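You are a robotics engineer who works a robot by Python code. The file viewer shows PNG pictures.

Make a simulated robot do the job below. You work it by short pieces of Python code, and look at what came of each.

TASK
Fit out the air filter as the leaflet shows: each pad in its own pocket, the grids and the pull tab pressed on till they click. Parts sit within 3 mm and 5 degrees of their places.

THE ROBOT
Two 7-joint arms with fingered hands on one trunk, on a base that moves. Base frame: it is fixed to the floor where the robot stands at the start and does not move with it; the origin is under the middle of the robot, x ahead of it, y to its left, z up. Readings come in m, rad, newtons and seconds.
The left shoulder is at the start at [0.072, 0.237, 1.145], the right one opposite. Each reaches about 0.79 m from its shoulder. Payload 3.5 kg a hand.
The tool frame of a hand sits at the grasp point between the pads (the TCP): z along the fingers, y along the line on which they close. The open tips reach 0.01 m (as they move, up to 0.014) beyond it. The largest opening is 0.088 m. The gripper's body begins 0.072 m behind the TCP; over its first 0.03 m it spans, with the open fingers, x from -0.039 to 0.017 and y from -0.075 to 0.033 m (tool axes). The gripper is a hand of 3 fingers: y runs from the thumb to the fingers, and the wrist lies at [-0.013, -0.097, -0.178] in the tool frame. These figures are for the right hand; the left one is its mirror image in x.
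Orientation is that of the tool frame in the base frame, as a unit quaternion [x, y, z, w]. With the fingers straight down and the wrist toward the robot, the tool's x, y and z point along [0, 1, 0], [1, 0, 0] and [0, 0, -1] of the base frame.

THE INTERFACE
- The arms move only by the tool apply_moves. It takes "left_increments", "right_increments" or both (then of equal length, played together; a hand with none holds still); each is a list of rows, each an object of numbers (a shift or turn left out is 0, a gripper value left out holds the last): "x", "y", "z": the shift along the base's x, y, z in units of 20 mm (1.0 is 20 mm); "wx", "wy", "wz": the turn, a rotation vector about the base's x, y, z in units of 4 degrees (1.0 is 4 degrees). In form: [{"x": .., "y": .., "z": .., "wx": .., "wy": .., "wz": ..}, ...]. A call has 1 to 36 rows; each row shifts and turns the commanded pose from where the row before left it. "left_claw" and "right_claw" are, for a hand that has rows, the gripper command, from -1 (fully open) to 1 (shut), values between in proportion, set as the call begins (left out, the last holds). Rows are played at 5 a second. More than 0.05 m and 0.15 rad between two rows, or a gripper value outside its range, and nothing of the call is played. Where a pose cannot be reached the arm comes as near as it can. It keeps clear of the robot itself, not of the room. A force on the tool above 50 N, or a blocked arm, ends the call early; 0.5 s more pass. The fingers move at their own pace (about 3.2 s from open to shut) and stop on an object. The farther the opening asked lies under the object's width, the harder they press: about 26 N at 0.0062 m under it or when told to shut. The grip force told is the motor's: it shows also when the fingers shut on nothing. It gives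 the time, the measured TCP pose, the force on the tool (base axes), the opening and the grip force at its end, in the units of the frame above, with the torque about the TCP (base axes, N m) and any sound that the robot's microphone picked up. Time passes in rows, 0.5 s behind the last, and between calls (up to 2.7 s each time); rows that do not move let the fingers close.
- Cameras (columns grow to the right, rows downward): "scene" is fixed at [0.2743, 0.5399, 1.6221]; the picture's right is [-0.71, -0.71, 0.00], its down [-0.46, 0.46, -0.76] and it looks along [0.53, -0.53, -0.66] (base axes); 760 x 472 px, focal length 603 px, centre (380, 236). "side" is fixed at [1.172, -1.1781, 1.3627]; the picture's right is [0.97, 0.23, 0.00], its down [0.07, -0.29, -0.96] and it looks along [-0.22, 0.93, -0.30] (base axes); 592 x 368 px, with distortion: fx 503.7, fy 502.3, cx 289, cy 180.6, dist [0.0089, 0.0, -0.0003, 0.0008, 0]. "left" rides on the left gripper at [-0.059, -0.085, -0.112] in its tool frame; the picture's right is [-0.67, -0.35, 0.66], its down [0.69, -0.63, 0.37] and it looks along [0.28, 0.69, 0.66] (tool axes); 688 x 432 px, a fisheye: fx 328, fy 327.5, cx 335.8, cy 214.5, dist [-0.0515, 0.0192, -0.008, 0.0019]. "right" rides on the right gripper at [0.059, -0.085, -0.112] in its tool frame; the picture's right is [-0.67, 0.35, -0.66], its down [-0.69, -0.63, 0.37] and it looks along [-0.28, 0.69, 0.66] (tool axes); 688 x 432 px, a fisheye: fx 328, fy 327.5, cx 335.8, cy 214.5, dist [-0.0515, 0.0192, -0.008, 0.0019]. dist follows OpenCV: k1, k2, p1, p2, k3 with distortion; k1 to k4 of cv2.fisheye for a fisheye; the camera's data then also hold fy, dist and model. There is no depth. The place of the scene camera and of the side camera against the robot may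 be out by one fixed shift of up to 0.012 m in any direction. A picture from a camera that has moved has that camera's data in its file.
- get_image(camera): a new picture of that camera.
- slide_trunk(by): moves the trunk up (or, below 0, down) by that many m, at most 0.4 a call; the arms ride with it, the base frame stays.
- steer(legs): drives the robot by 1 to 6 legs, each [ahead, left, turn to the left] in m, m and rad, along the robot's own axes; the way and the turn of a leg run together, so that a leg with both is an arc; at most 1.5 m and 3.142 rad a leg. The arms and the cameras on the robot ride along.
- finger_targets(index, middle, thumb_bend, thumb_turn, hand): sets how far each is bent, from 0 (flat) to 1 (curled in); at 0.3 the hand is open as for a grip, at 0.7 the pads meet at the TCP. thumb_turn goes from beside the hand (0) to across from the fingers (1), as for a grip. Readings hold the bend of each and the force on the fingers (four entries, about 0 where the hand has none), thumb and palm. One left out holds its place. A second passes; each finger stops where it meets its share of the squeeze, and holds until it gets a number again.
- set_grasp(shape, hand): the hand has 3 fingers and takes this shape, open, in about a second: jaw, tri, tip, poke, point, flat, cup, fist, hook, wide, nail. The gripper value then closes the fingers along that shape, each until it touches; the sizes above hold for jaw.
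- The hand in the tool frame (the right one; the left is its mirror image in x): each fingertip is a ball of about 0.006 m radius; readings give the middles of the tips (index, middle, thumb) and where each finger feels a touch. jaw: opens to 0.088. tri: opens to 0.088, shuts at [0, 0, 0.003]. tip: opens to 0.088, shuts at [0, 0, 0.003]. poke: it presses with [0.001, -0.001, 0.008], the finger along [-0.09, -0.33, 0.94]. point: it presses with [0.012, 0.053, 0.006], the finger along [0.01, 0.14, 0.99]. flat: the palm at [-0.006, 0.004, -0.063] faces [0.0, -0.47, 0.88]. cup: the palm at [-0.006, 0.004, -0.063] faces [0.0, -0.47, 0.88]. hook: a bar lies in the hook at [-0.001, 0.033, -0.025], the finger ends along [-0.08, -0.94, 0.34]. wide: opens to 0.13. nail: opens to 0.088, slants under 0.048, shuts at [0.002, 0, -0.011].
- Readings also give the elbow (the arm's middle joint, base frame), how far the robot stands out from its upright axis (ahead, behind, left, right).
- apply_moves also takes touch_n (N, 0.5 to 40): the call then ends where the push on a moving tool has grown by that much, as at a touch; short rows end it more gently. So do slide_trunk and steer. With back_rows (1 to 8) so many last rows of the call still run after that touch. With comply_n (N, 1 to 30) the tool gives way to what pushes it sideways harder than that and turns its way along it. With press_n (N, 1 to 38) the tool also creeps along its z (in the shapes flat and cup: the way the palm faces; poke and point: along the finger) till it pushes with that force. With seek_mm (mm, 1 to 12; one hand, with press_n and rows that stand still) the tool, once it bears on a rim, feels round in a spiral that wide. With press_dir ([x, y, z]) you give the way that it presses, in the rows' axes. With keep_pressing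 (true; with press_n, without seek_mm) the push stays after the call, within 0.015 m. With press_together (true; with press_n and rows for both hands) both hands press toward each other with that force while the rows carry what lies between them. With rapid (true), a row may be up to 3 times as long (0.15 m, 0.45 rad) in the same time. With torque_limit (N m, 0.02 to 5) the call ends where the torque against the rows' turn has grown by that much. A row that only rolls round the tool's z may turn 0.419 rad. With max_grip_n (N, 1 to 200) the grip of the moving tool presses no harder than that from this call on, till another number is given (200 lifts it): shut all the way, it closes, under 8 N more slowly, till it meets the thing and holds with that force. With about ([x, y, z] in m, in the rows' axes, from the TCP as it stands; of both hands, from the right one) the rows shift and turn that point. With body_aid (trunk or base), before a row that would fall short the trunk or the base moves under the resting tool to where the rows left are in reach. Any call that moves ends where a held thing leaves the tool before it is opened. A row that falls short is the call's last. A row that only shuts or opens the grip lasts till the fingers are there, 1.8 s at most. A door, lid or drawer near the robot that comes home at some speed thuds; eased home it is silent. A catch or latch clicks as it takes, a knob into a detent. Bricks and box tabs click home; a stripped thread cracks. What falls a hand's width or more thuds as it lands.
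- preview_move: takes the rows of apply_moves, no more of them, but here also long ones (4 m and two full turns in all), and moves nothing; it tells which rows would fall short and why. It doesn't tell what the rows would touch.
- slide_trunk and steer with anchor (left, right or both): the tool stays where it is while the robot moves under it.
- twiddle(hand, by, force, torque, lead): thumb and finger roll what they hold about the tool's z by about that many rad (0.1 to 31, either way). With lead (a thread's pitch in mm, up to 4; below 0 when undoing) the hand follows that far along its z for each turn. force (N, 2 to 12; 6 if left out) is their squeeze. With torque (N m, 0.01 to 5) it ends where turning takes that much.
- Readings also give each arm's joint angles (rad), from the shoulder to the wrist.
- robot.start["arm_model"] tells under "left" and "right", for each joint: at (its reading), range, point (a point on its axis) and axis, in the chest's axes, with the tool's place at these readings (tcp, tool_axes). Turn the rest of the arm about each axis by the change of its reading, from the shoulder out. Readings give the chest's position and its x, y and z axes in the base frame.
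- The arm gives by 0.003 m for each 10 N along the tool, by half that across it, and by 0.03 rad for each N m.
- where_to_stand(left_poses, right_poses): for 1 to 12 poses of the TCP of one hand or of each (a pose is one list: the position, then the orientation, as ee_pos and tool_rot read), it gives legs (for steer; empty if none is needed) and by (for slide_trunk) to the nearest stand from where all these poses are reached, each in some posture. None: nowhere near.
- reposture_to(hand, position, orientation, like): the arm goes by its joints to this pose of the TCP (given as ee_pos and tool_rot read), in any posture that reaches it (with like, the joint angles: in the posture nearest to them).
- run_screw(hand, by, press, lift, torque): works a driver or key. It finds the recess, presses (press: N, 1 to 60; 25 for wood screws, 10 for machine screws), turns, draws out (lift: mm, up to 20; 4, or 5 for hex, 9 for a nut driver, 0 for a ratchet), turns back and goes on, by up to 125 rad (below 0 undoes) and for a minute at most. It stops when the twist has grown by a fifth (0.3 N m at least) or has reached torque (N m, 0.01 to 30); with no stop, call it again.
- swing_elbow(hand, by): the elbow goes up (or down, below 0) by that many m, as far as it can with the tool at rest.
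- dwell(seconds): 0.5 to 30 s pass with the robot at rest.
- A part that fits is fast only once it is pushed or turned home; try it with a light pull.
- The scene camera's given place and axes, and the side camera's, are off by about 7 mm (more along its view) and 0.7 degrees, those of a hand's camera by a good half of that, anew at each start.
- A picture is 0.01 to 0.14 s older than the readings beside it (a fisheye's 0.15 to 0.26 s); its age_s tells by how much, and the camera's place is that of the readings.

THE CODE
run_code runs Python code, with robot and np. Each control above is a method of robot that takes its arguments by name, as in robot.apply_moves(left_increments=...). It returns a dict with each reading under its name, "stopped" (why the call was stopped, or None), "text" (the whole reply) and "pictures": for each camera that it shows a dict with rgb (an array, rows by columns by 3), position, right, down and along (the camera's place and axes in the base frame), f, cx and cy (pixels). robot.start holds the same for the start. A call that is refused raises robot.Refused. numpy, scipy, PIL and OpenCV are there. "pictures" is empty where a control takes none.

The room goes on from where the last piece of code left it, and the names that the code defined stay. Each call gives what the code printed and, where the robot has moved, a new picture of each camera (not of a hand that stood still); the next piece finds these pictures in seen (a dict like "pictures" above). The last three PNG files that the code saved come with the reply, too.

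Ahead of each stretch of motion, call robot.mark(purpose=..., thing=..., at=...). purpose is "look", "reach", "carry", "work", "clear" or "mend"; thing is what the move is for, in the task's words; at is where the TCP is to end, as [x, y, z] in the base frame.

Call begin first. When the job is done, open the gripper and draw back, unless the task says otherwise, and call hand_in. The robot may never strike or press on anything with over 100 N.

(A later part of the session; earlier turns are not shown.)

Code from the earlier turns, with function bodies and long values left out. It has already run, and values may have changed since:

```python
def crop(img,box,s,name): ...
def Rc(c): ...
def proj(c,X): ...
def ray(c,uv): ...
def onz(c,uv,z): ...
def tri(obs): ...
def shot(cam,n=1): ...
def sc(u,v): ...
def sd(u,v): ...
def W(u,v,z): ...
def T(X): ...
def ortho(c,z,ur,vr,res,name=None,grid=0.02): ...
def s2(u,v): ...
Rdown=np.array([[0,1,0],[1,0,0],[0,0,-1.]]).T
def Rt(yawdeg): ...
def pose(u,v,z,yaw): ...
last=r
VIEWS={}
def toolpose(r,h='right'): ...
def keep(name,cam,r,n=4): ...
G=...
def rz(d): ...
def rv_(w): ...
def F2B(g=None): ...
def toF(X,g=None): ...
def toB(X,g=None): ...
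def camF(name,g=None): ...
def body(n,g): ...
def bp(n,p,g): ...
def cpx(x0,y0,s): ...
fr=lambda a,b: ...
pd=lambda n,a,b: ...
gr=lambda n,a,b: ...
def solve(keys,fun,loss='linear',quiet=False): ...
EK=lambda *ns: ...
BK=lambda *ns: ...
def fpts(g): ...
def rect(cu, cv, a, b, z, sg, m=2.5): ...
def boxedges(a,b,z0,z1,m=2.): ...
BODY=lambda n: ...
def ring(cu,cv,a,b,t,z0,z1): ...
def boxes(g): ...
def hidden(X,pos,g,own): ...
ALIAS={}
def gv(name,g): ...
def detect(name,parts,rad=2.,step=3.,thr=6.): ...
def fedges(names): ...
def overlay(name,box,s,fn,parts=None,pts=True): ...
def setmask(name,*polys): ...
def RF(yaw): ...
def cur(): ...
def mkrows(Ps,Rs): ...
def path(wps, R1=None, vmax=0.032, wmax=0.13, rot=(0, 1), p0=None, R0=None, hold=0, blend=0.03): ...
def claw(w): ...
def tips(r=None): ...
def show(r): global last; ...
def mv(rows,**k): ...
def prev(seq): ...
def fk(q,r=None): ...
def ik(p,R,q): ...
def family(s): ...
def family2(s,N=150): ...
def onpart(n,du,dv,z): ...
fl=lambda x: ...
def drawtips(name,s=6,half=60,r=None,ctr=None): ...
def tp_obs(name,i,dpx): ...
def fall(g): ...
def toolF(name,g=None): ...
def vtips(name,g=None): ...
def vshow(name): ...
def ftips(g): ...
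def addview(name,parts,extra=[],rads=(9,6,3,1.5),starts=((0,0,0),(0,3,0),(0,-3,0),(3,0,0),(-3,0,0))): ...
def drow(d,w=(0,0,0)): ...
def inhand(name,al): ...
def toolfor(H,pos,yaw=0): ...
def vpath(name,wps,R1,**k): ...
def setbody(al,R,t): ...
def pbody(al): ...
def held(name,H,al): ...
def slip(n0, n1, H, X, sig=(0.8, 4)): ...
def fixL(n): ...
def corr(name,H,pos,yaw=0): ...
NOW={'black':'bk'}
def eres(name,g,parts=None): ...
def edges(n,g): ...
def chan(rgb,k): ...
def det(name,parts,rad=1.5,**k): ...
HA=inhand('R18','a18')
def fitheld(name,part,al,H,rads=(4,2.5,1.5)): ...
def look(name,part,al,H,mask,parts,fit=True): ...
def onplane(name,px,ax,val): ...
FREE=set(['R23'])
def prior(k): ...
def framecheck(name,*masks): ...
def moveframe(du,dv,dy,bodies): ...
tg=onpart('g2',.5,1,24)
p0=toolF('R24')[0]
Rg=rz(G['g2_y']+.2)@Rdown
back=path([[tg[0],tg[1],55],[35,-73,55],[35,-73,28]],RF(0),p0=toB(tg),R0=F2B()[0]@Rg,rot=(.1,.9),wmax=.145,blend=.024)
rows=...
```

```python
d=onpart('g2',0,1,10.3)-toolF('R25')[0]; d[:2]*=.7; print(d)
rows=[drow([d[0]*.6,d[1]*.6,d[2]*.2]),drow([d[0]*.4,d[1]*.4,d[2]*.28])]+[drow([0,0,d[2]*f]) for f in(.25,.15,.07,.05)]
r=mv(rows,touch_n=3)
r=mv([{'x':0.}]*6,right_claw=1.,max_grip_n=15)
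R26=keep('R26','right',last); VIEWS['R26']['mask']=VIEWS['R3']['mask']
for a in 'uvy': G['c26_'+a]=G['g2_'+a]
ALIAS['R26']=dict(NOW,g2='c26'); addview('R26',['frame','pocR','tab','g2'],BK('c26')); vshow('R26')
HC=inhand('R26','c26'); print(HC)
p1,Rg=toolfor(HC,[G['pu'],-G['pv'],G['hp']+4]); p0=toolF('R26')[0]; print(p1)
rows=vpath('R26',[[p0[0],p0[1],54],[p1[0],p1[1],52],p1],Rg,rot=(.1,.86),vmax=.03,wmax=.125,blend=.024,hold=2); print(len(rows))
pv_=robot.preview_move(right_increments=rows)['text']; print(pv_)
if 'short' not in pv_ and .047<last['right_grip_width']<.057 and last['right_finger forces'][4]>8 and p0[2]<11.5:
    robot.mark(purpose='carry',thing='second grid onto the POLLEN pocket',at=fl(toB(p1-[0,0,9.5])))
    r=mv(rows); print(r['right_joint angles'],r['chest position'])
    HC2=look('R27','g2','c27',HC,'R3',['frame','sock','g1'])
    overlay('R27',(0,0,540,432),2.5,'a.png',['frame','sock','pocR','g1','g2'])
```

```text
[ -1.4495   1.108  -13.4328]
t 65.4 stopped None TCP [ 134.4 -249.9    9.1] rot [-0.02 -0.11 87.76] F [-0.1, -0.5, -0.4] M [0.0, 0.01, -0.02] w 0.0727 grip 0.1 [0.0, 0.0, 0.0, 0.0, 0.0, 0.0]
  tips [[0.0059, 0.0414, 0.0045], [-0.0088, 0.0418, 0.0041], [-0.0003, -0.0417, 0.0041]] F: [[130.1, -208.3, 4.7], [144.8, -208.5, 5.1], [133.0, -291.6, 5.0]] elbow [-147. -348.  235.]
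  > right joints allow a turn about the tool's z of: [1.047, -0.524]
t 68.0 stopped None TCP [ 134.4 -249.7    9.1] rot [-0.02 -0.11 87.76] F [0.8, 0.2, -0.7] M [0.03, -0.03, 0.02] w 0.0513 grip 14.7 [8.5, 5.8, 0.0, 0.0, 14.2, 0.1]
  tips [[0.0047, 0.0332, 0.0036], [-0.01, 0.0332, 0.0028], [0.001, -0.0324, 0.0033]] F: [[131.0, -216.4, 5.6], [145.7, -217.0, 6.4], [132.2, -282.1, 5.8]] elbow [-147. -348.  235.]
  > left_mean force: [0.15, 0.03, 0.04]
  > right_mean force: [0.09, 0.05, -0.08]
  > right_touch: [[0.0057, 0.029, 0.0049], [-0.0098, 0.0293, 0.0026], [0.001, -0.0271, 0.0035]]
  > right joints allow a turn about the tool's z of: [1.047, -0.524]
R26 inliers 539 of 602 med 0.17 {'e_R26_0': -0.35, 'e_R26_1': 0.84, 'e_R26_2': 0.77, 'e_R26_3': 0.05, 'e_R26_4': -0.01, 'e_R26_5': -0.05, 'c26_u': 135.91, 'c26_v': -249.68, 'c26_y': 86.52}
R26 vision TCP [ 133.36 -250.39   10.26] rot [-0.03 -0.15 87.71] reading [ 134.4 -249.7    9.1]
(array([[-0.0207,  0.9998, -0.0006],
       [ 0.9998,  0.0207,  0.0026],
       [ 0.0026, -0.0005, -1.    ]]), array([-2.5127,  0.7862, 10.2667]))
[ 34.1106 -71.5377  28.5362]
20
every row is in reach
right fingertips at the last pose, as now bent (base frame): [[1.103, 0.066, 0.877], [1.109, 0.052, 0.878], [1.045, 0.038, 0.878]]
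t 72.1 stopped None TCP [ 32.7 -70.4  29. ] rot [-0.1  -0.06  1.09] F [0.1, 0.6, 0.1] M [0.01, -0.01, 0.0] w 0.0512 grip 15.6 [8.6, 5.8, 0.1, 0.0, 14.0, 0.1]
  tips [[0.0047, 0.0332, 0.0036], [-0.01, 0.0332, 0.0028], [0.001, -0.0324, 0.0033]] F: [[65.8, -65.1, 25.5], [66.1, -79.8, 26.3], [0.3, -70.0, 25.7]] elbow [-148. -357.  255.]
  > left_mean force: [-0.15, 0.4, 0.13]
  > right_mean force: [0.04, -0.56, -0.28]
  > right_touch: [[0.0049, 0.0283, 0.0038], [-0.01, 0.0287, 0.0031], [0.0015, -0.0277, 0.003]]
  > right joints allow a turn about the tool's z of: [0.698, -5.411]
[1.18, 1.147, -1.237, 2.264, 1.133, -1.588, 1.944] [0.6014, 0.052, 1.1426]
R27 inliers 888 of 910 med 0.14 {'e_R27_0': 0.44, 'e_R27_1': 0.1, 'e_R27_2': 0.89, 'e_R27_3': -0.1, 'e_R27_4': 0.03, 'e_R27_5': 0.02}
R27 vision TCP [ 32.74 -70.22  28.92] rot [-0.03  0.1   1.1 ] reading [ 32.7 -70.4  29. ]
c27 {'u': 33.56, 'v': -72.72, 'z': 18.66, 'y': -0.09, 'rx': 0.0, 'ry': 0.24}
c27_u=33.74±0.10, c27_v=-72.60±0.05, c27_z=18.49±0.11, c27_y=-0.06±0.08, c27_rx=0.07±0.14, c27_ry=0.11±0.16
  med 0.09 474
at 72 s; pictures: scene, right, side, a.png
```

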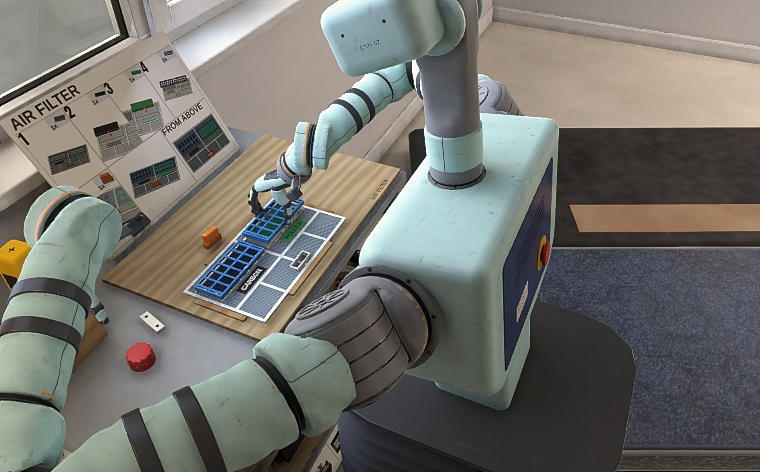

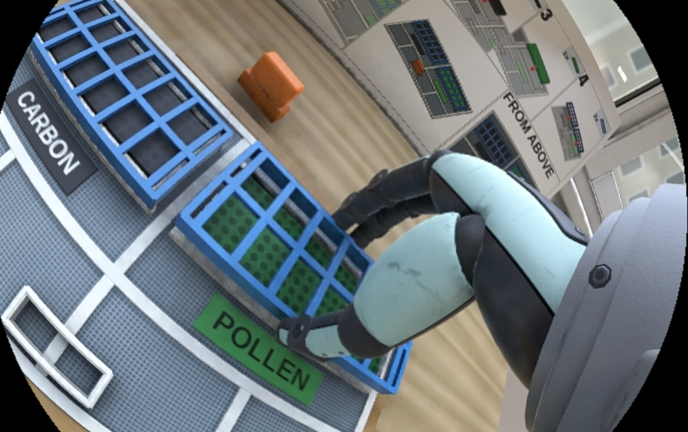

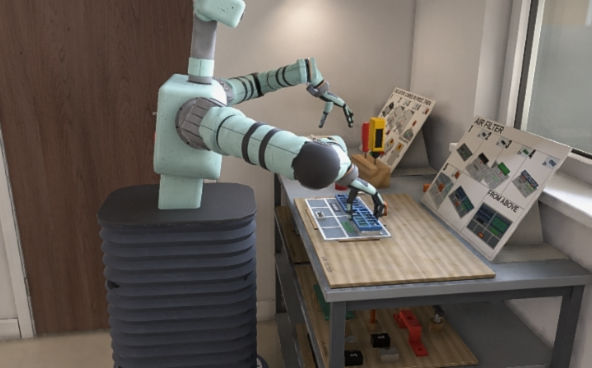

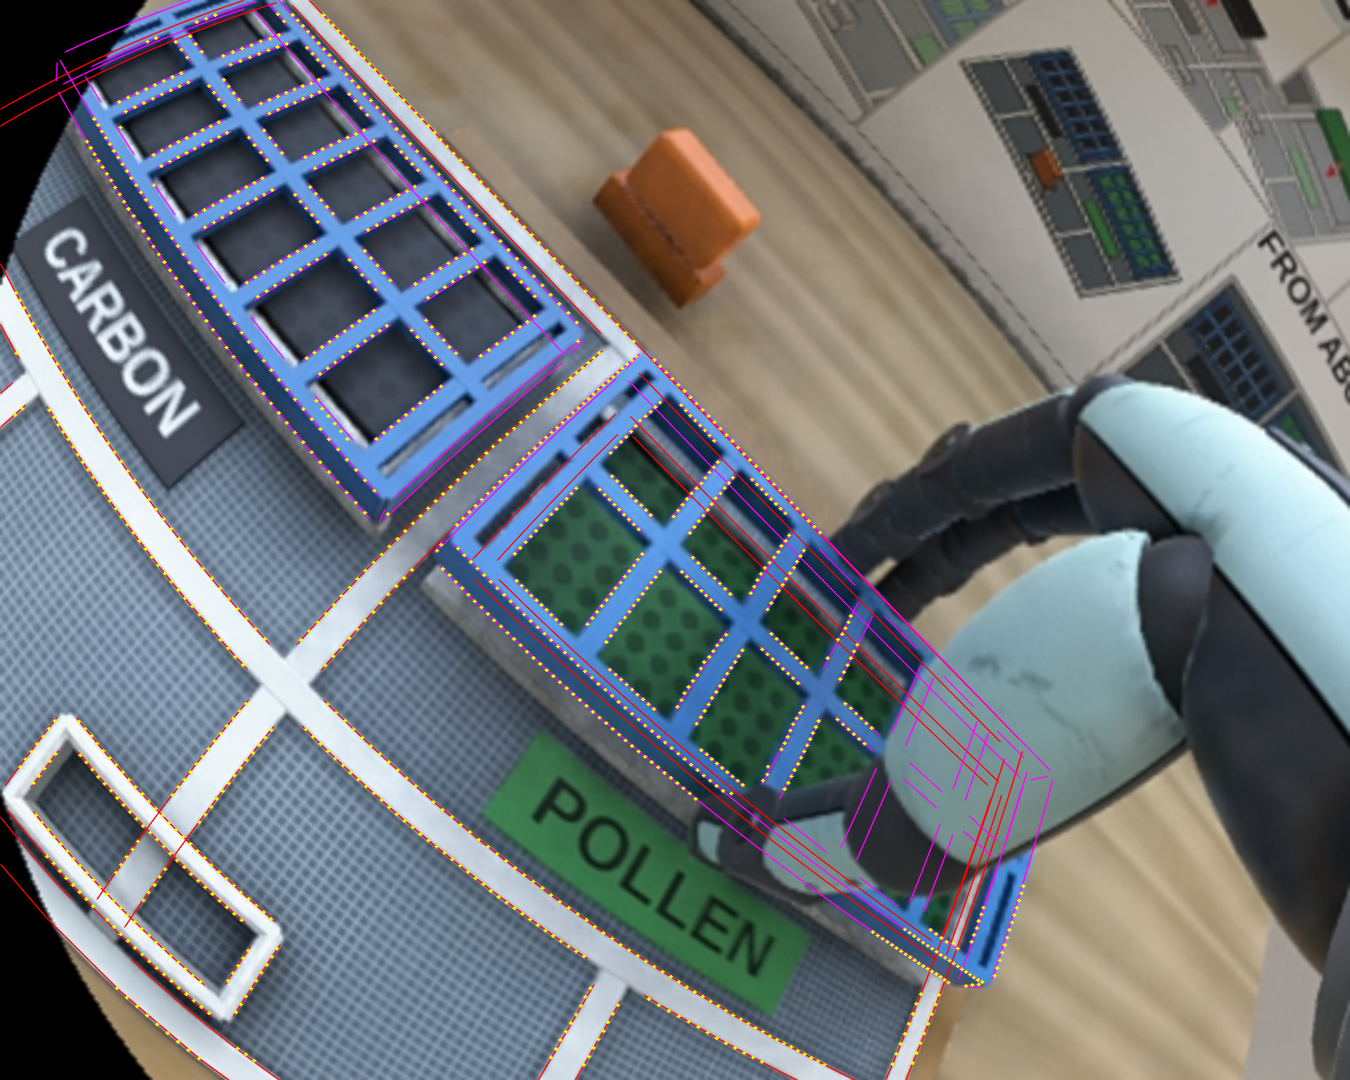

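```python
d,w=corr('R27',HC2,[G['pu'],-G['pv'],G['hp']+1.3]); print(d,w); d[:2]*=.62
rows=[drow([d[0]*.7,d[1]*.7,d[2]*.4]),drow([d[0]*.3,d[1]*.3,d[2]*.4]),drow([0,0,d[2]*.2]),{'x':0.}]
r=mv(rows,touch_n=2.5)
HC2=look('R28','g2','c28',HC,'R3',['frame','sock','g1'])
```

```text
[ 1.211  -1.426  -2.9235] [-0.0705 -0.1131  0.0599]
t 73.1 stopped None TCP [ 33.8 -72.8  25.9] rot [-0.06  0.1   1.09] F [1.2, 0.4, 0.0] M [0.0, 0.01, 0.01] w 0.0512 grip 15.1 [8.5, 5.8, 0.0, 0.0, 14.1, 0.0]
  tips [[0.0047, 0.0332, 0.0036], [-0.01, 0.0332, 0.0028], [0.001, -0.0324, 0.0033]] F: [[66.9, -67.4, 22.3], [67.2, -82.1, 23.1], [1.4, -72.4, 22.7]] elbow [-150. -355.  254.]
  > right_touch: [[0.0043, 0.0291, 0.0042], [-0.0101, 0.0288, 0.0032], [0.0001, -0.0274, 0.0036]]
  > right joints allow a turn about the tool's z of: [0.698, -5.411]
R28 inliers 846 of 883 med 0.14 {'e_R28_0': 0.61, 'e_R28_1': 0.31, 'e_R28_2': 0.11, 'e_R28_3': -0.05, 'e_R28_4': 0.02, 'e_R28_5': -0.03}
R28 vision TCP [ 33.56 -71.56  25.9 ] rot [-0.06  0.08  1.12] reading [ 33.8 -72.8  25.9]
c28 {'u': 34.38, 'v': -74.07, 'z': 15.64, 'y': -0.07, 'rx': -0.03, 'ry': 0.22}
c28_u=34.49±0.10, c28_v=-73.91±0.05, c28_z=15.55±0.12, c28_y=0.01±0.08, c28_rx=0.14±0.15, c28_ry=0.12±0.16
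  med 0.1 476
at 73 s; pictures: scene, right, side
```

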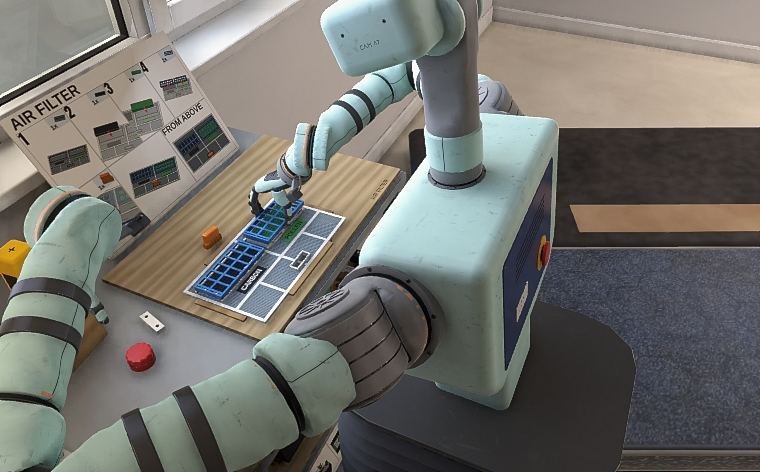

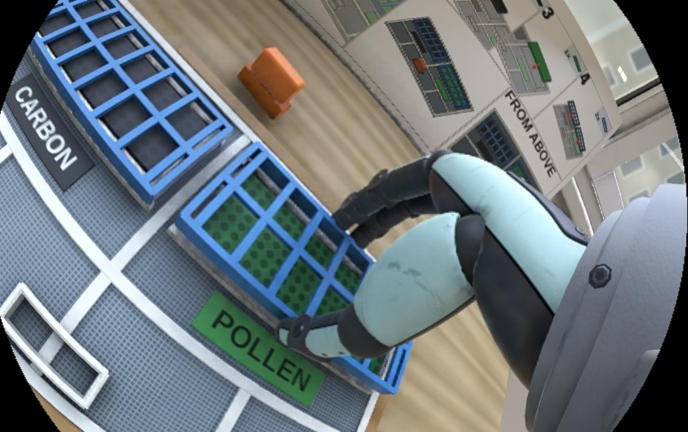

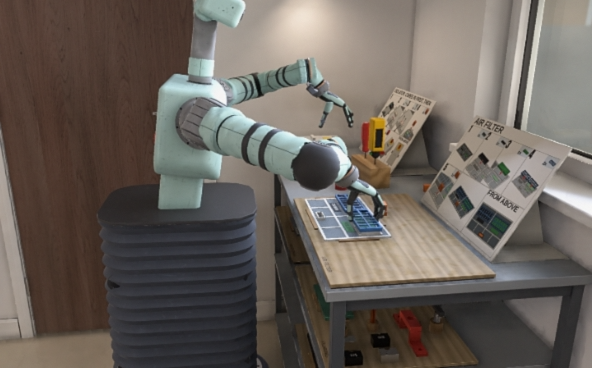

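```python
robot.mark(purpose='work',thing='press the second grid on till it clicks',at=fl(np.array(last['right_ee_pos'])-[0,0,.007]))
r=mv([drow([.45,0,-.4])]+[drow([0,0,-1.])]*9+[{'x':0.}],touch_n=5)
HC3=look('R29','g2','c29',HC,'R3',['frame','sock','g1'])
```

```text
t 75.8 stopped stopped in row 11 (right hand): the force on the tool changed by as much as was asked; the commanded pose now lies on the row's line, as far along as the tool got TCP [ 34.1 -71.   19. ] rot [-0.1  -0.06  1.09] F [1.2, -0.3, 2.4] M [0.05, 0.03, -0.02] w 0.0515 grip 14.7 [8.6, 5.8, 0.0, 0.0, 14.3, 0.0]
  tips [[0.0051, 0.0319, 0.0034], [-0.01, 0.0332, 0.0028], [0.0002, -0.0315, 0.003]] F: [[65.9, -65.3, 15.7], [67.5, -80.4, 16.3], [2.6, -71.4, 16.0]] elbow [-152. -357.  248.]
  > right_touch: [[0.0049, 0.0292, 0.0045], [-0.0105, 0.0282, 0.0028], [0.0001, -0.0278, 0.003]]
  > right joints allow a turn about the tool's z of: [0.698, -5.411]
  > heard: snap
  > stopped in row 11 (right hand): the force on the tool changed by as much as was asked; the commanded pose now lies on the row's line, as far along as the tool got
R29 inliers 855 of 896 med 0.15 {'e_R29_0': 1.79, 'e_R29_1': 0.24, 'e_R29_2': 0.51, 'e_R29_3': -0.08, 'e_R29_4': -0.01, 'e_R29_5': -0.08}
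R29 vision TCP [ 34.42 -71.31  18.97] rot [-0.06  0.02  1.09] reading [ 34.1 -71.   19. ]
c29 {'u': 35.25, 'v': -73.82, 'z': 8.71, 'y': -0.1, 'rx': -0.03, 'ry': 0.17}
c29_u=35.19±0.10, c29_v=-73.92±0.05, c29_z=8.98±0.11, c29_y=0.01±0.08, c29_rx=-0.09±0.15, c29_ry=0.08±0.17
  med 0.15 447
at 76 s; pictures: scene, right, side
```

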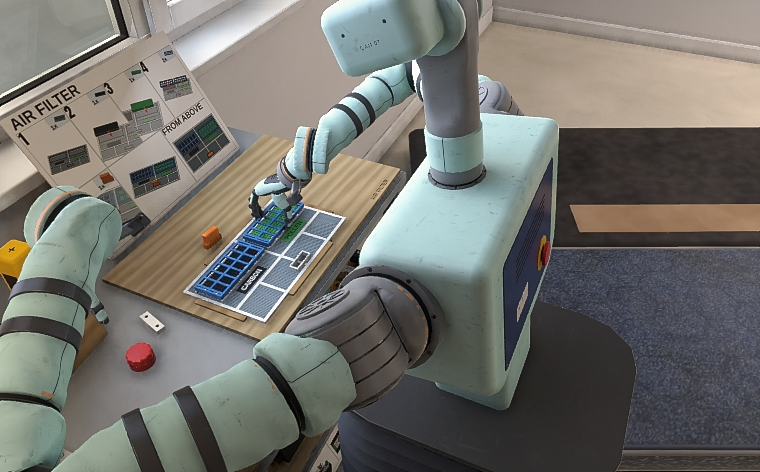

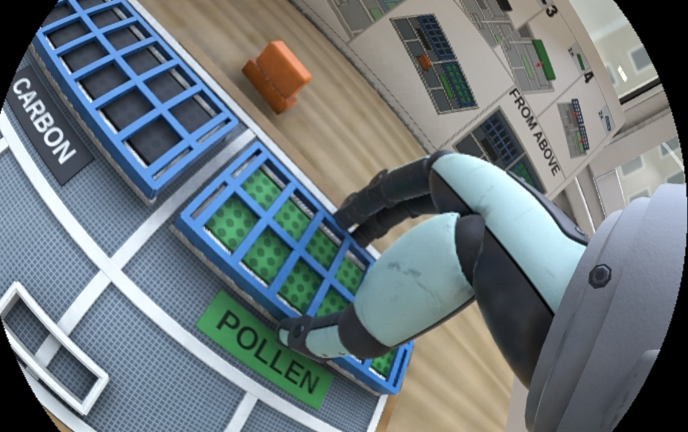

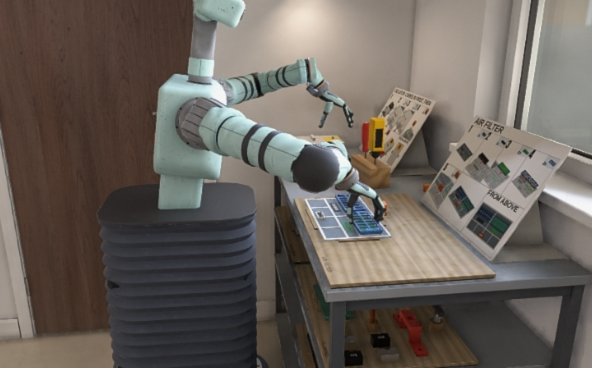

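```python
r=mv([drow([0,0,1.2]),drow([0,0,1.1]),{'x':0.},{'x':0.}])
FREE.add('R30'); HC4=look('R30','g2','c30',HC,'R3',['frame','sock','g1'])
```

```text
t 76.9 stopped None TCP [ 34.9 -71.8  19.1] rot [-0.1  -0.06  1.09] F [-0.9, -0.5, -0.7] M [0.02, 0.0, 0.0] w 0.0515 grip 15.0 [8.4, 5.7, 0.0, 0.0, 14.2, 0.1]
  tips [[0.0051, 0.0319, 0.0034], [-0.01, 0.0332, 0.0028], [0.0002, -0.0315, 0.003]] F: [[66.8, -66.1, 15.8], [68.3, -81.2, 16.4], [3.5, -72.2, 16.1]] elbow [-152. -357.  248.]
  > left_mean force: [-0.37, 0.11, -0.31]
  > right_mean force: [0.53, 0.29, -1.58]
  > right_touch: [[0.0053, 0.0294, 0.0039], [-0.0088, 0.0287, 0.0028], [0.0002, -0.0284, 0.002]]
  > right joints allow a turn about the tool's z of: [0.698, -5.411]
R30 inliers 837 of 879 med 0.15 {'e_R30_0': 0.91, 'e_R30_1': -0.58, 'e_R30_2': -0.75, 'e_R30_3': 0.15, 'e_R30_4': -0.03, 'e_R30_5': -0.17}
R30 vision TCP [ 34.38 -71.48  19.45] rot [0.12 0.01 1.01] reading [ 34.9 -71.8  19.1]
c30 {'u': 35.21, 'v': -73.96, 'z': 9.18, 'y': -0.18, 'rx': 0.15, 'ry': 0.16}
c30_u=35.18±0.10, c30_v=-73.91±0.05, c30_z=9.06±0.11, c30_y=0.02±0.08, c30_rx=-0.08±0.15, c30_ry=0.05±0.17
  med 0.15 446
at 77 s; pictures: scene, side
```

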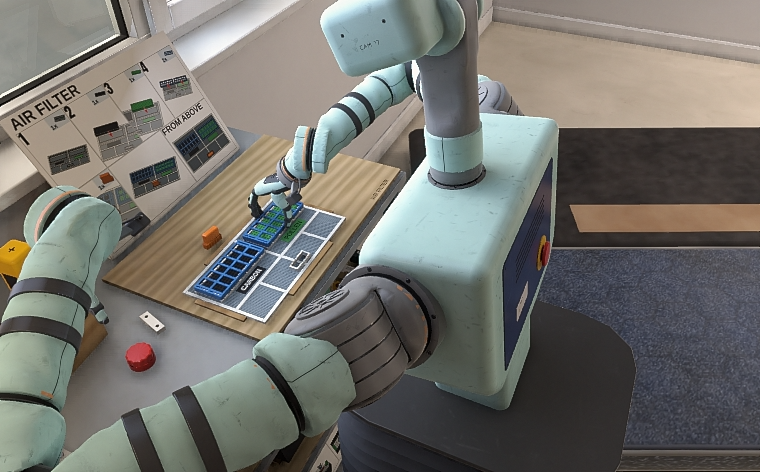

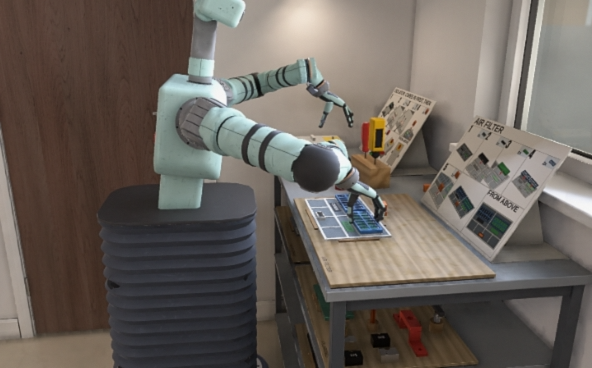

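```python
NOW['g2']='c29'
print(G['tab_u'],G['tab_v'],G['tab_y'])
for zz in (39,44):
    prev([(35,-72,65,1),(118,19,60,-7.4),(118,19,25,-7.4),(118,19,56,-7.4),(-10,5,56,0),(-45,1,50,0),(-66,1,zz,0),(-66,1,29,0)])
```

```text
118.52669253471868 18.20799778468182 -7.372528585449735
every row is in reach
right fingertips at the last pose, as now bent (base frame): [[0.984, 0.096, 0.879], [0.99, 0.083, 0.88], [0.926, 0.068, 0.88]]
every row is in reach
right fingertips at the last pose, as now bent (base frame): [[0.984, 0.096, 0.879], [0.99, 0.083, 0.88], [0.926, 0.068, 0.88]]
at 77 s; pictures: scene, side
```

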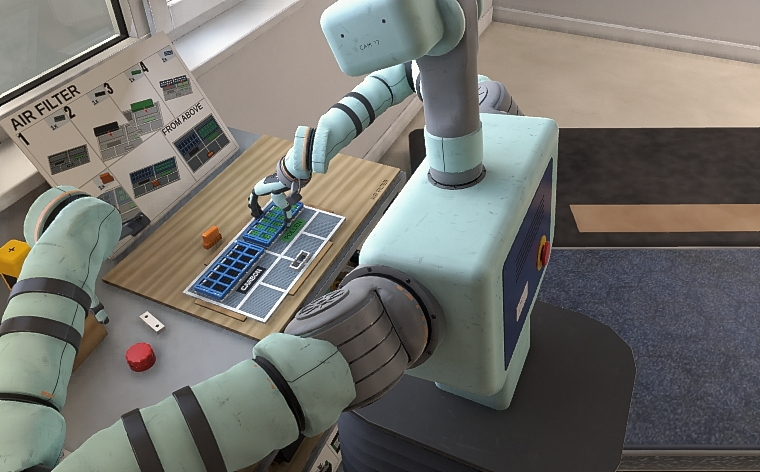

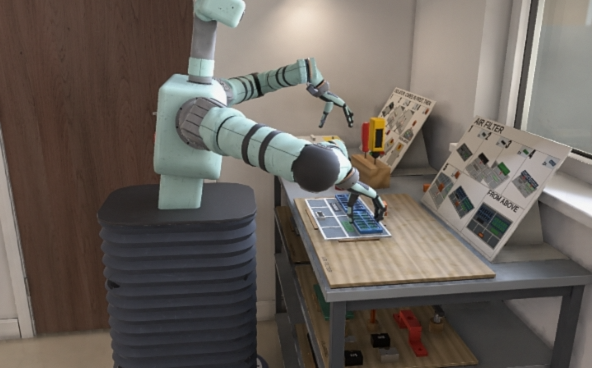

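```python
for uu in (-69,-72,-76,-80):
    prev([(35,-72,65,1),(118,19,60,-7.4),(118,19,25,-7.4),(118,19,56,-7.4),(-10,5,56,0),(-45,1,50,0),(uu,1,39,0)])
print(toF(fk(last['right_joint angles'])[0]),toF(last['right_ee_pos']))
for dz in (0,.04,.06):
    for seed in([1.3,.85,-1.4,2.45,1.3,-2.1,2.5],[1.8,.8,-1.9,2.45,1.2,-1.7,2.7]):
        q,e,J=ik(toB([-66,1,39])-[0,0,dz],RF(0),seed); print(dz,q.round(3),toF(fk(q)[2][3]).round(0))
```

```text
every row is in reach
right fingertips at the last pose, as now bent (base frame): [[0.981, 0.095, 0.889], [0.987, 0.082, 0.89], [0.923, 0.067, 0.89]]
every row is in reach
right fingertips at the last pose, as now bent (base frame): [[0.978, 0.094, 0.889], [0.984, 0.08, 0.89], [0.92, 0.066, 0.89]]
every row is in reach
right fingertips at the last pose, as now bent (base frame): [[0.974, 0.093, 0.889], [0.981, 0.079, 0.89], [0.916, 0.065, 0.89]]
every row is in reach
right fingertips at the last pose, as now bent (base frame): [[0.971, 0.091, 0.889], [0.977, 0.078, 0.89], [0.913, 0.063, 0.89]]
[ 32.5248 -72.2172  21.7598] [ 34.9497 -71.8046  19.1417]
0 [ 1.307  0.882 -1.395  2.509  1.354 -2.142  2.598] [ -99. -291.  239.]
0 [ 1.819  0.847 -1.894  2.507  1.224 -1.719  2.76 ] [ -74. -244.  361.]
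0.04 [ 1.204  0.852 -1.453  2.448  1.171 -2.084  2.541] [-109. -292.  207.]
0.04 [ 1.713  0.789 -1.949  2.444  1.102 -1.734  2.792] [ -67. -238.  325.]
0.06 [ 1.156  0.838 -1.479  2.411  1.083 -2.046  2.509] [-114. -293.  193.]
0.06 [ 1.663  0.761 -1.974  2.405  1.044 -1.732  2.801] [ -65. -235.  308.]
at 77 s; pictures: scene, side
```

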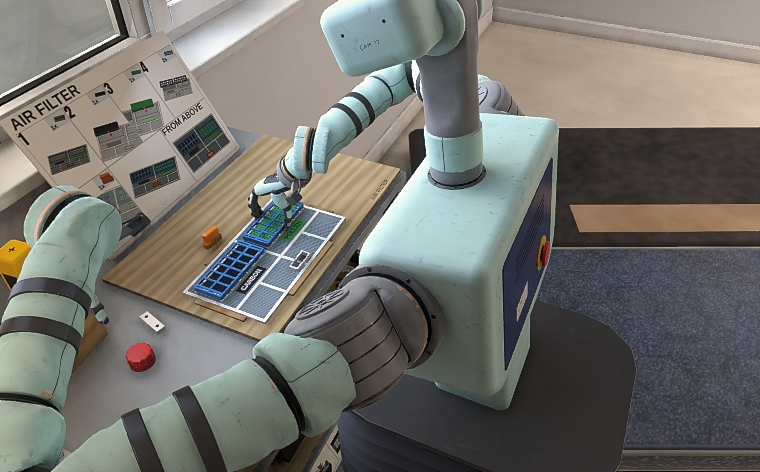

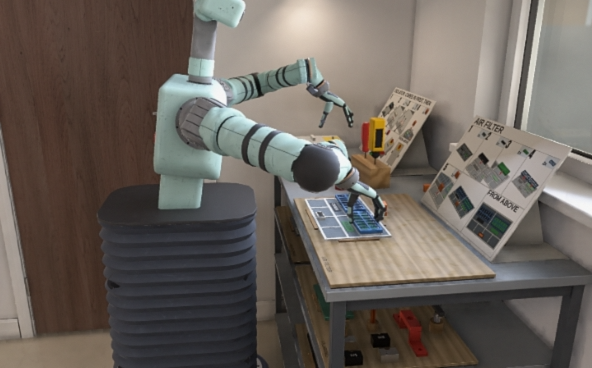

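```python
robot.mark(purpose='clear',thing='second grid',at=fl(np.array(last['right_ee_pos'])+[0,0,.042]))
r=mv([drow([0,0,-1.1]),{'x':0.},{'x':0.},drow([0,0,.5])],right_claw=claw(68))
if last['right_grip_width']>.063:
    r=robot.slide_trunk(by=.042); show(r); print(r['chest position'],r['right_joint angles'],toF(r['left_ee_pos']))
    R31=keep('R31','right',last); VIEWS['R31']['mask']=VIEWS['R15']['mask']; ALIAS['R31']=dict(NOW); FREE.add('R31')
    addview('R31',['frame','sock','g1','g2']); vshow('R31')
    for rad in(4,2,1.5):
        det('R31',['tab'],rad,step=2.); solve(BK('tab'),fedges(['R31']),'r',quiet=rad>1.5)
```

```text
t 78.2 stopped None TCP [ 34.2 -71.2  20.1] rot [-0.06  0.1   1.09] F [0.0, 0.3, 0.3] M [0.01, -0.04, -0.02] w 0.0691 grip 0.0 [0.0, 0.0, 0.1, 0.1, 0.1, 0.0]
  tips [[0.0057, 0.0395, 0.0037], [-0.0106, 0.0403, 0.0028], [0.0, -0.0405, 0.0029]] F: [[73.6, -64.8, 16.4], [74.7, -81.0, 17.3], [-6.3, -72.0, 17.3]] elbow [-155. -356.  250.]
  > right joints allow a turn about the tool's z of: [0.698, -5.411]
t 79.3 stopped None TCP [ 35.3 -70.   62.2] rot [-0.1   0.35  1.03] F [0.0, -0.6, -0.3] M [0.03, -0.01, 0.02] w 0.0692 grip 0.0 [0.0, 0.0, 0.1, 0.1, 0.0, 0.0]
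  tips [[0.0057, 0.0395, 0.0037], [-0.0106, 0.0403, 0.0028], [0.0, -0.0405, 0.0029]] F: [[74.7, -63.6, 58.3], [75.8, -79.9, 59.2], [-5.2, -70.7, 59.6]] elbow [-179. -346.  241.]
[0.5878, 0.048, 1.187] [0.911, 1.019, -0.983, 2.175, 1.121, -1.682, 1.785] [ 52.9296 353.3728 227.3417]
R31 inliers 1319 of 1362 med 0.13 {'e_R31_0': -0.69, 'e_R31_1': -0.43, 'e_R31_2': 2.0, 'e_R31_3': 0.03, 'e_R31_4': -0.03, 'e_R31_5': -0.17}
R31 vision TCP [ 33.53 -71.53  62.85] rot [0.03 0.24 1.03] reading [ 35.3 -70.   62.2]
tab_u=118.17±0.14, tab_v=17.54±0.15, tab_y=-7.73±0.83
at 79 s; pictures: scene, right, left, side
```

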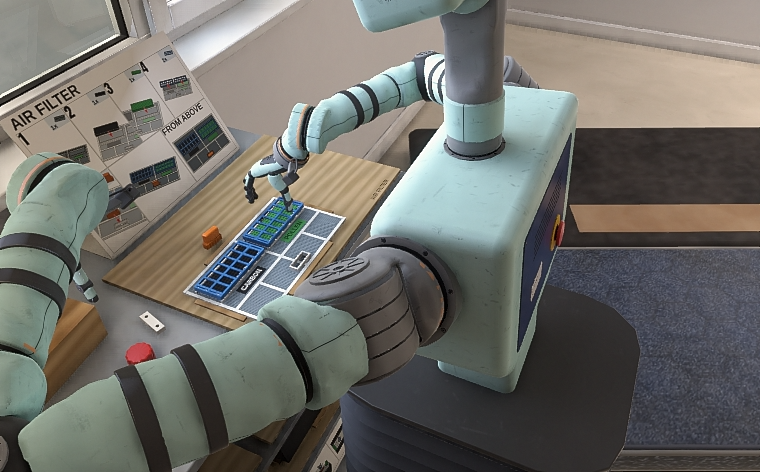

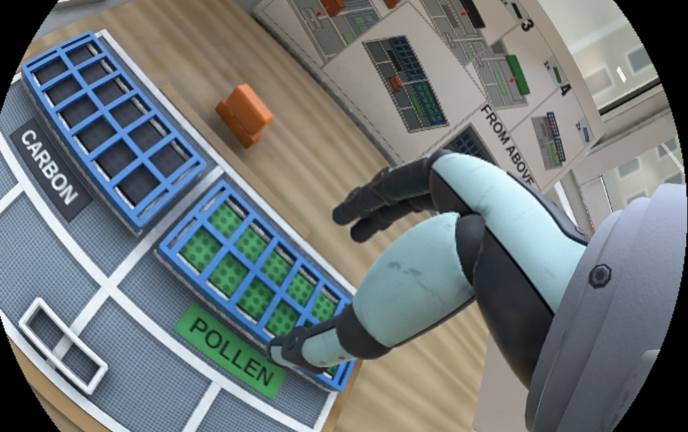

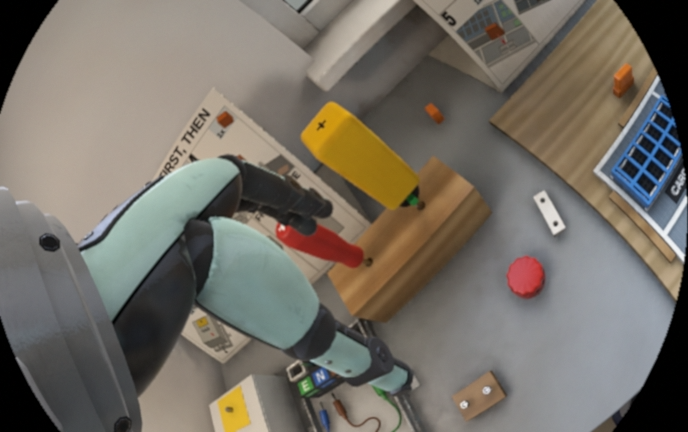

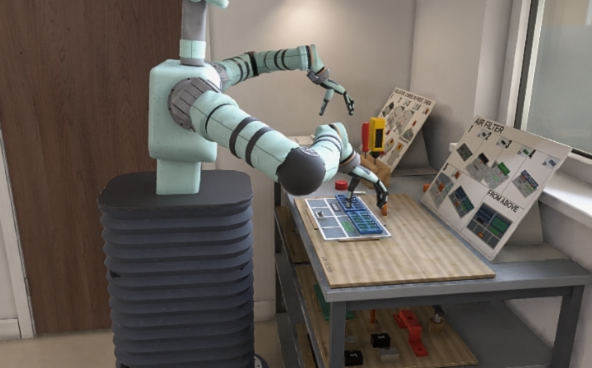

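```python
tg=onpart('tab',0,.5,25.5); p0=toolF('R31')[0]
rows=vpath('R31',[[tg[0],tg[1],63],tg],rz(-7.3)@Rdown,rot=(0,.75),vmax=.02,blend=.022,hold=2); print(len(rows))
robot.mark(purpose='reach',thing='pull tab',at=fl(toB(tg)))
r=mv(rows,right_claw=claw(32)); print(r['right_joint angles'])
R32=keep('R32','right',last); ALIAS['R32']=dict(NOW)
setmask('R32',[(278,312),(295,298),(335,300),(352,280),(335,262),(312,245),(322,205),(385,160),(440,145),(688,145),(688,432),(520,432),(460,320),(385,365),(325,365),(280,345)])
addview('R32',['frame','g1','g2']); vshow('R32'); R_,t_=body('tab',G); print((vtips('R32')-t_)@R_)
overlay('R32',(230,180,400,350),7,'a.png',['tab'])
```

```text
12
t 82.0 stopped None TCP [119.1  19.3  23.9] rot [-0.13 -0.39 -7.11] F [-1.0, -0.2, 0.5] M [0.0, 0.0, 0.0] w 0.0323 grip 0.1 [0.1, 0.0, 0.1, 0.0, 0.0, 0.0]
  tips [[0.0051, 0.0222, 0.0026], [-0.0096, 0.0207, 0.0039], [0.0002, -0.0221, 0.0027]] F: [[141.8, 21.6, 21.5], [138.5, 7.2, 20.2], [97.2, 22.2, 21.1]] elbow [-114. -238.  208.]
  > left_mean force: [-0.09, -0.23, -0.08]
  > right_mean force: [0.14, 0.02, 0.37]
  > right joints allow a turn about the tool's z of: [1.396, -2.443]
[1.065, 0.599, -1.072, 1.677, 1.014, -1.726, 1.866]
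R32 inliers 582 of 663 med 0.27 {'e_R32_0': 0.64, 'e_R32_1': -0.47, 'e_R32_2': -0.48, 'e_R32_3': 0.01, 'e_R32_4': 0.18, 'e_R32_5': -0.08}
R32 vision TCP [120.06  18.63  23.99] rot [-0.05 -0.18 -7.11] reading [119.1  19.3  23.9]
[[ 23.8764   6.6668  21.4542]
 [ 22.5385  -8.0497  20.1629]
 [-20.3678   1.2907  21.2218]]
at 82 s; pictures: scene, right, side, a.png
```

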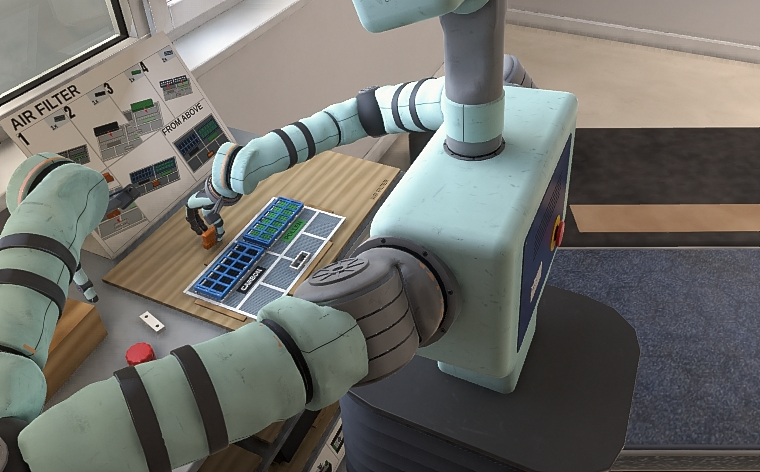

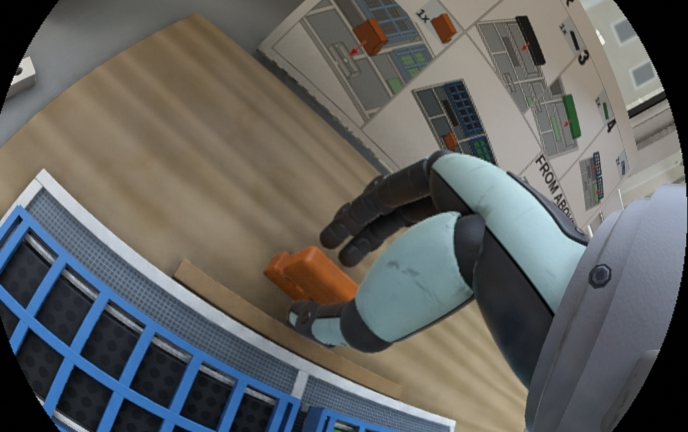

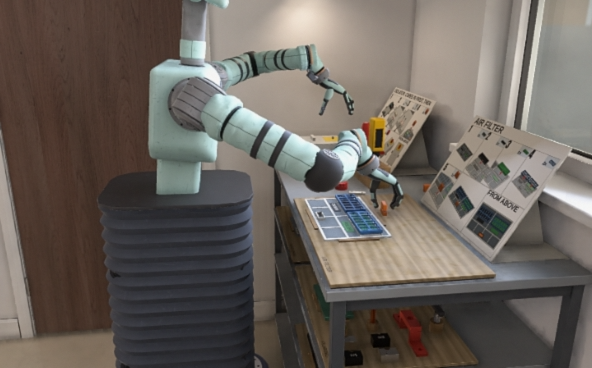

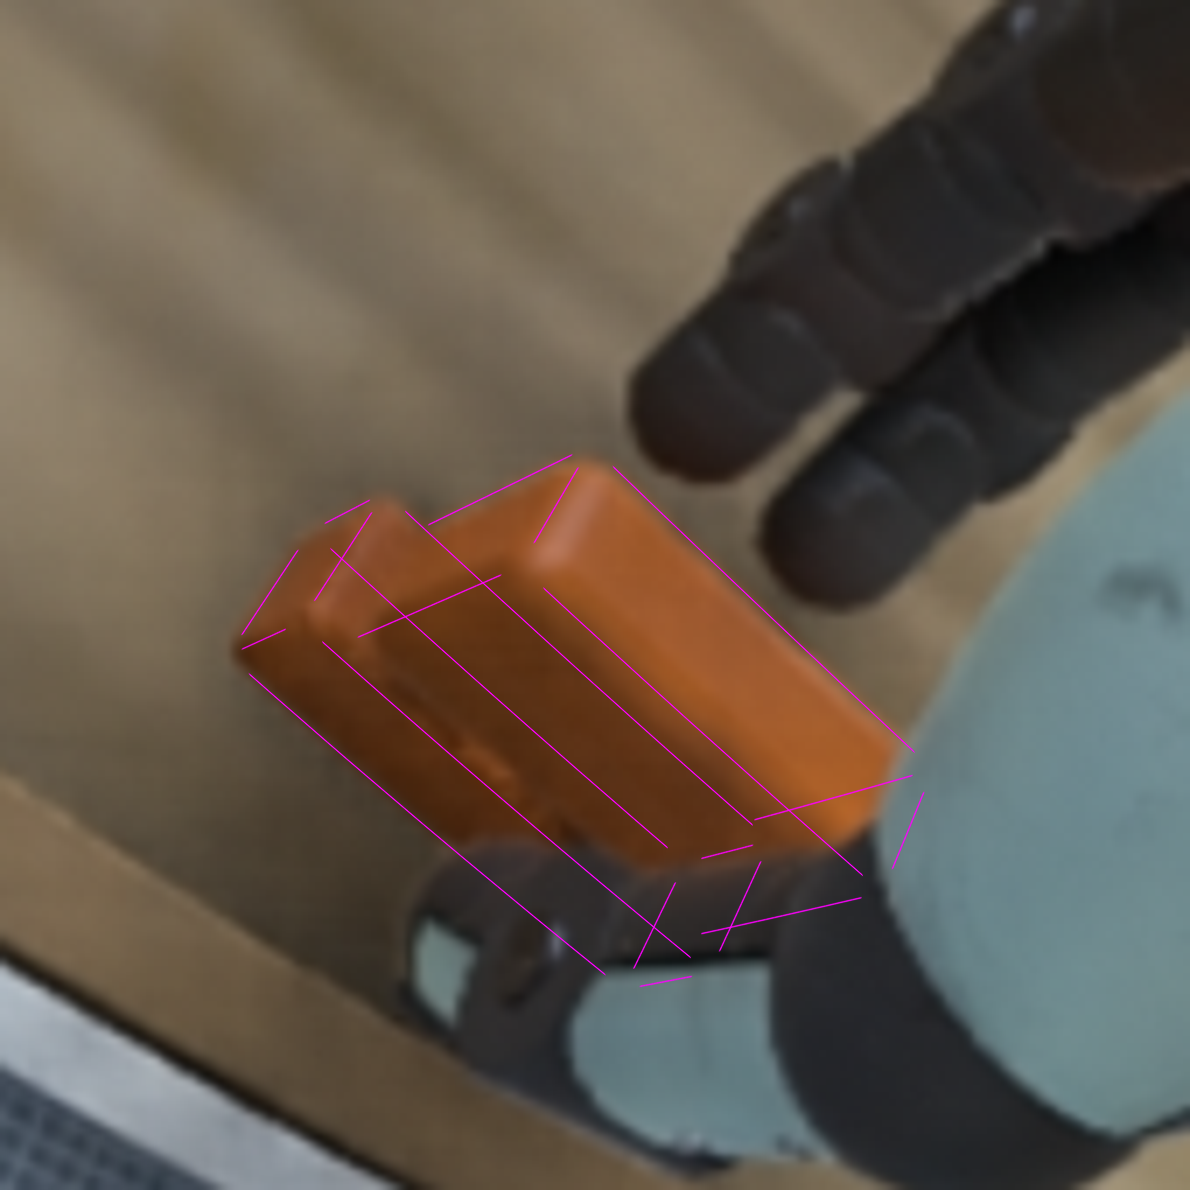

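```python
r=mv([drow([-1.,0,.6])]+[{'x':0.}]*6,right_claw=1.,max_grip_n=16)
R33=keep('R33','right',last); ALIAS['R33']=dict(NOW); L33=keep('L33','left',last,3); S33=keep('S33','scene',last,3); D33=keep('D33','side',last,3)
VIEWS['R33']['mask']=VIEWS['R32']['mask']; FREE.update(['R32','R33'])
addview('R32',['frame','g1','g2']); vshow('R32'); addview('R33',['frame','g1','g2']); vshow('R33')
overlay('R33',(230,180,400,350),7,'a.png',['tab']); crop(L33['rgb'],(580,20,680,120),9,'b.png')
```

```text
t 84.5 stopped None TCP [118.7  19.   23.9] rot [-0.13 -0.39 -7.11] F [-0.3, -0.2, 0.2] M [0.01, -0.04, 0.0] w 0.0076 grip 15.9 [10.3, 4.8, 0.0, 0.1, 15.2, 0.1]
  tips [[0.0036, 0.0069, 0.0031], [-0.009, 0.008, 0.0035], [0.0, -0.0117, 0.0018]] F: [[126.1, 21.7, 20.9], [125.6, 9.1, 20.5], [107.1, 20.4, 22.1]] elbow [-116. -238.  208.]
  > left_mean force: [-0.05, -0.22, 0.01]
  > right_mean force: [0.06, -0.03, 0.16]
  > right_touch: [[0.0041, 0.0038, 0.0037], [-0.009, 0.0034, 0.003], [0.0006, -0.0076, 0.0022]]
  > right joints allow a turn about the tool's z of: [1.396, -2.443]
R32 inliers 634 of 665 med 0.19 {'e_R32_0': 2.63, 'e_R32_1': -0.37, 'e_R32_2': -0.08, 'e_R32_3': -0.02, 'e_R32_4': 1.11, 'e_R32_5': -0.04}
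R32 vision TCP [120.28  18.72  23.23] rot [-0.19  0.74 -7.08] reading [119.1  19.3  23.9]
R33 inliers 644 of 676 med 0.2 {'e_R33_0': 1.78, 'e_R33_1': 0.14, 'e_R33_2': 0.53, 'e_R33_3': -0.02, 'e_R33_4': 1.04, 'e_R33_5': -0.02}
R33 vision TCP [119.25  18.97  23.92] rot [-0.17  0.67 -7.07] reading [118.7  19.   23.9]
at 85 s; pictures: scene, right, side, a.png, b.png
```

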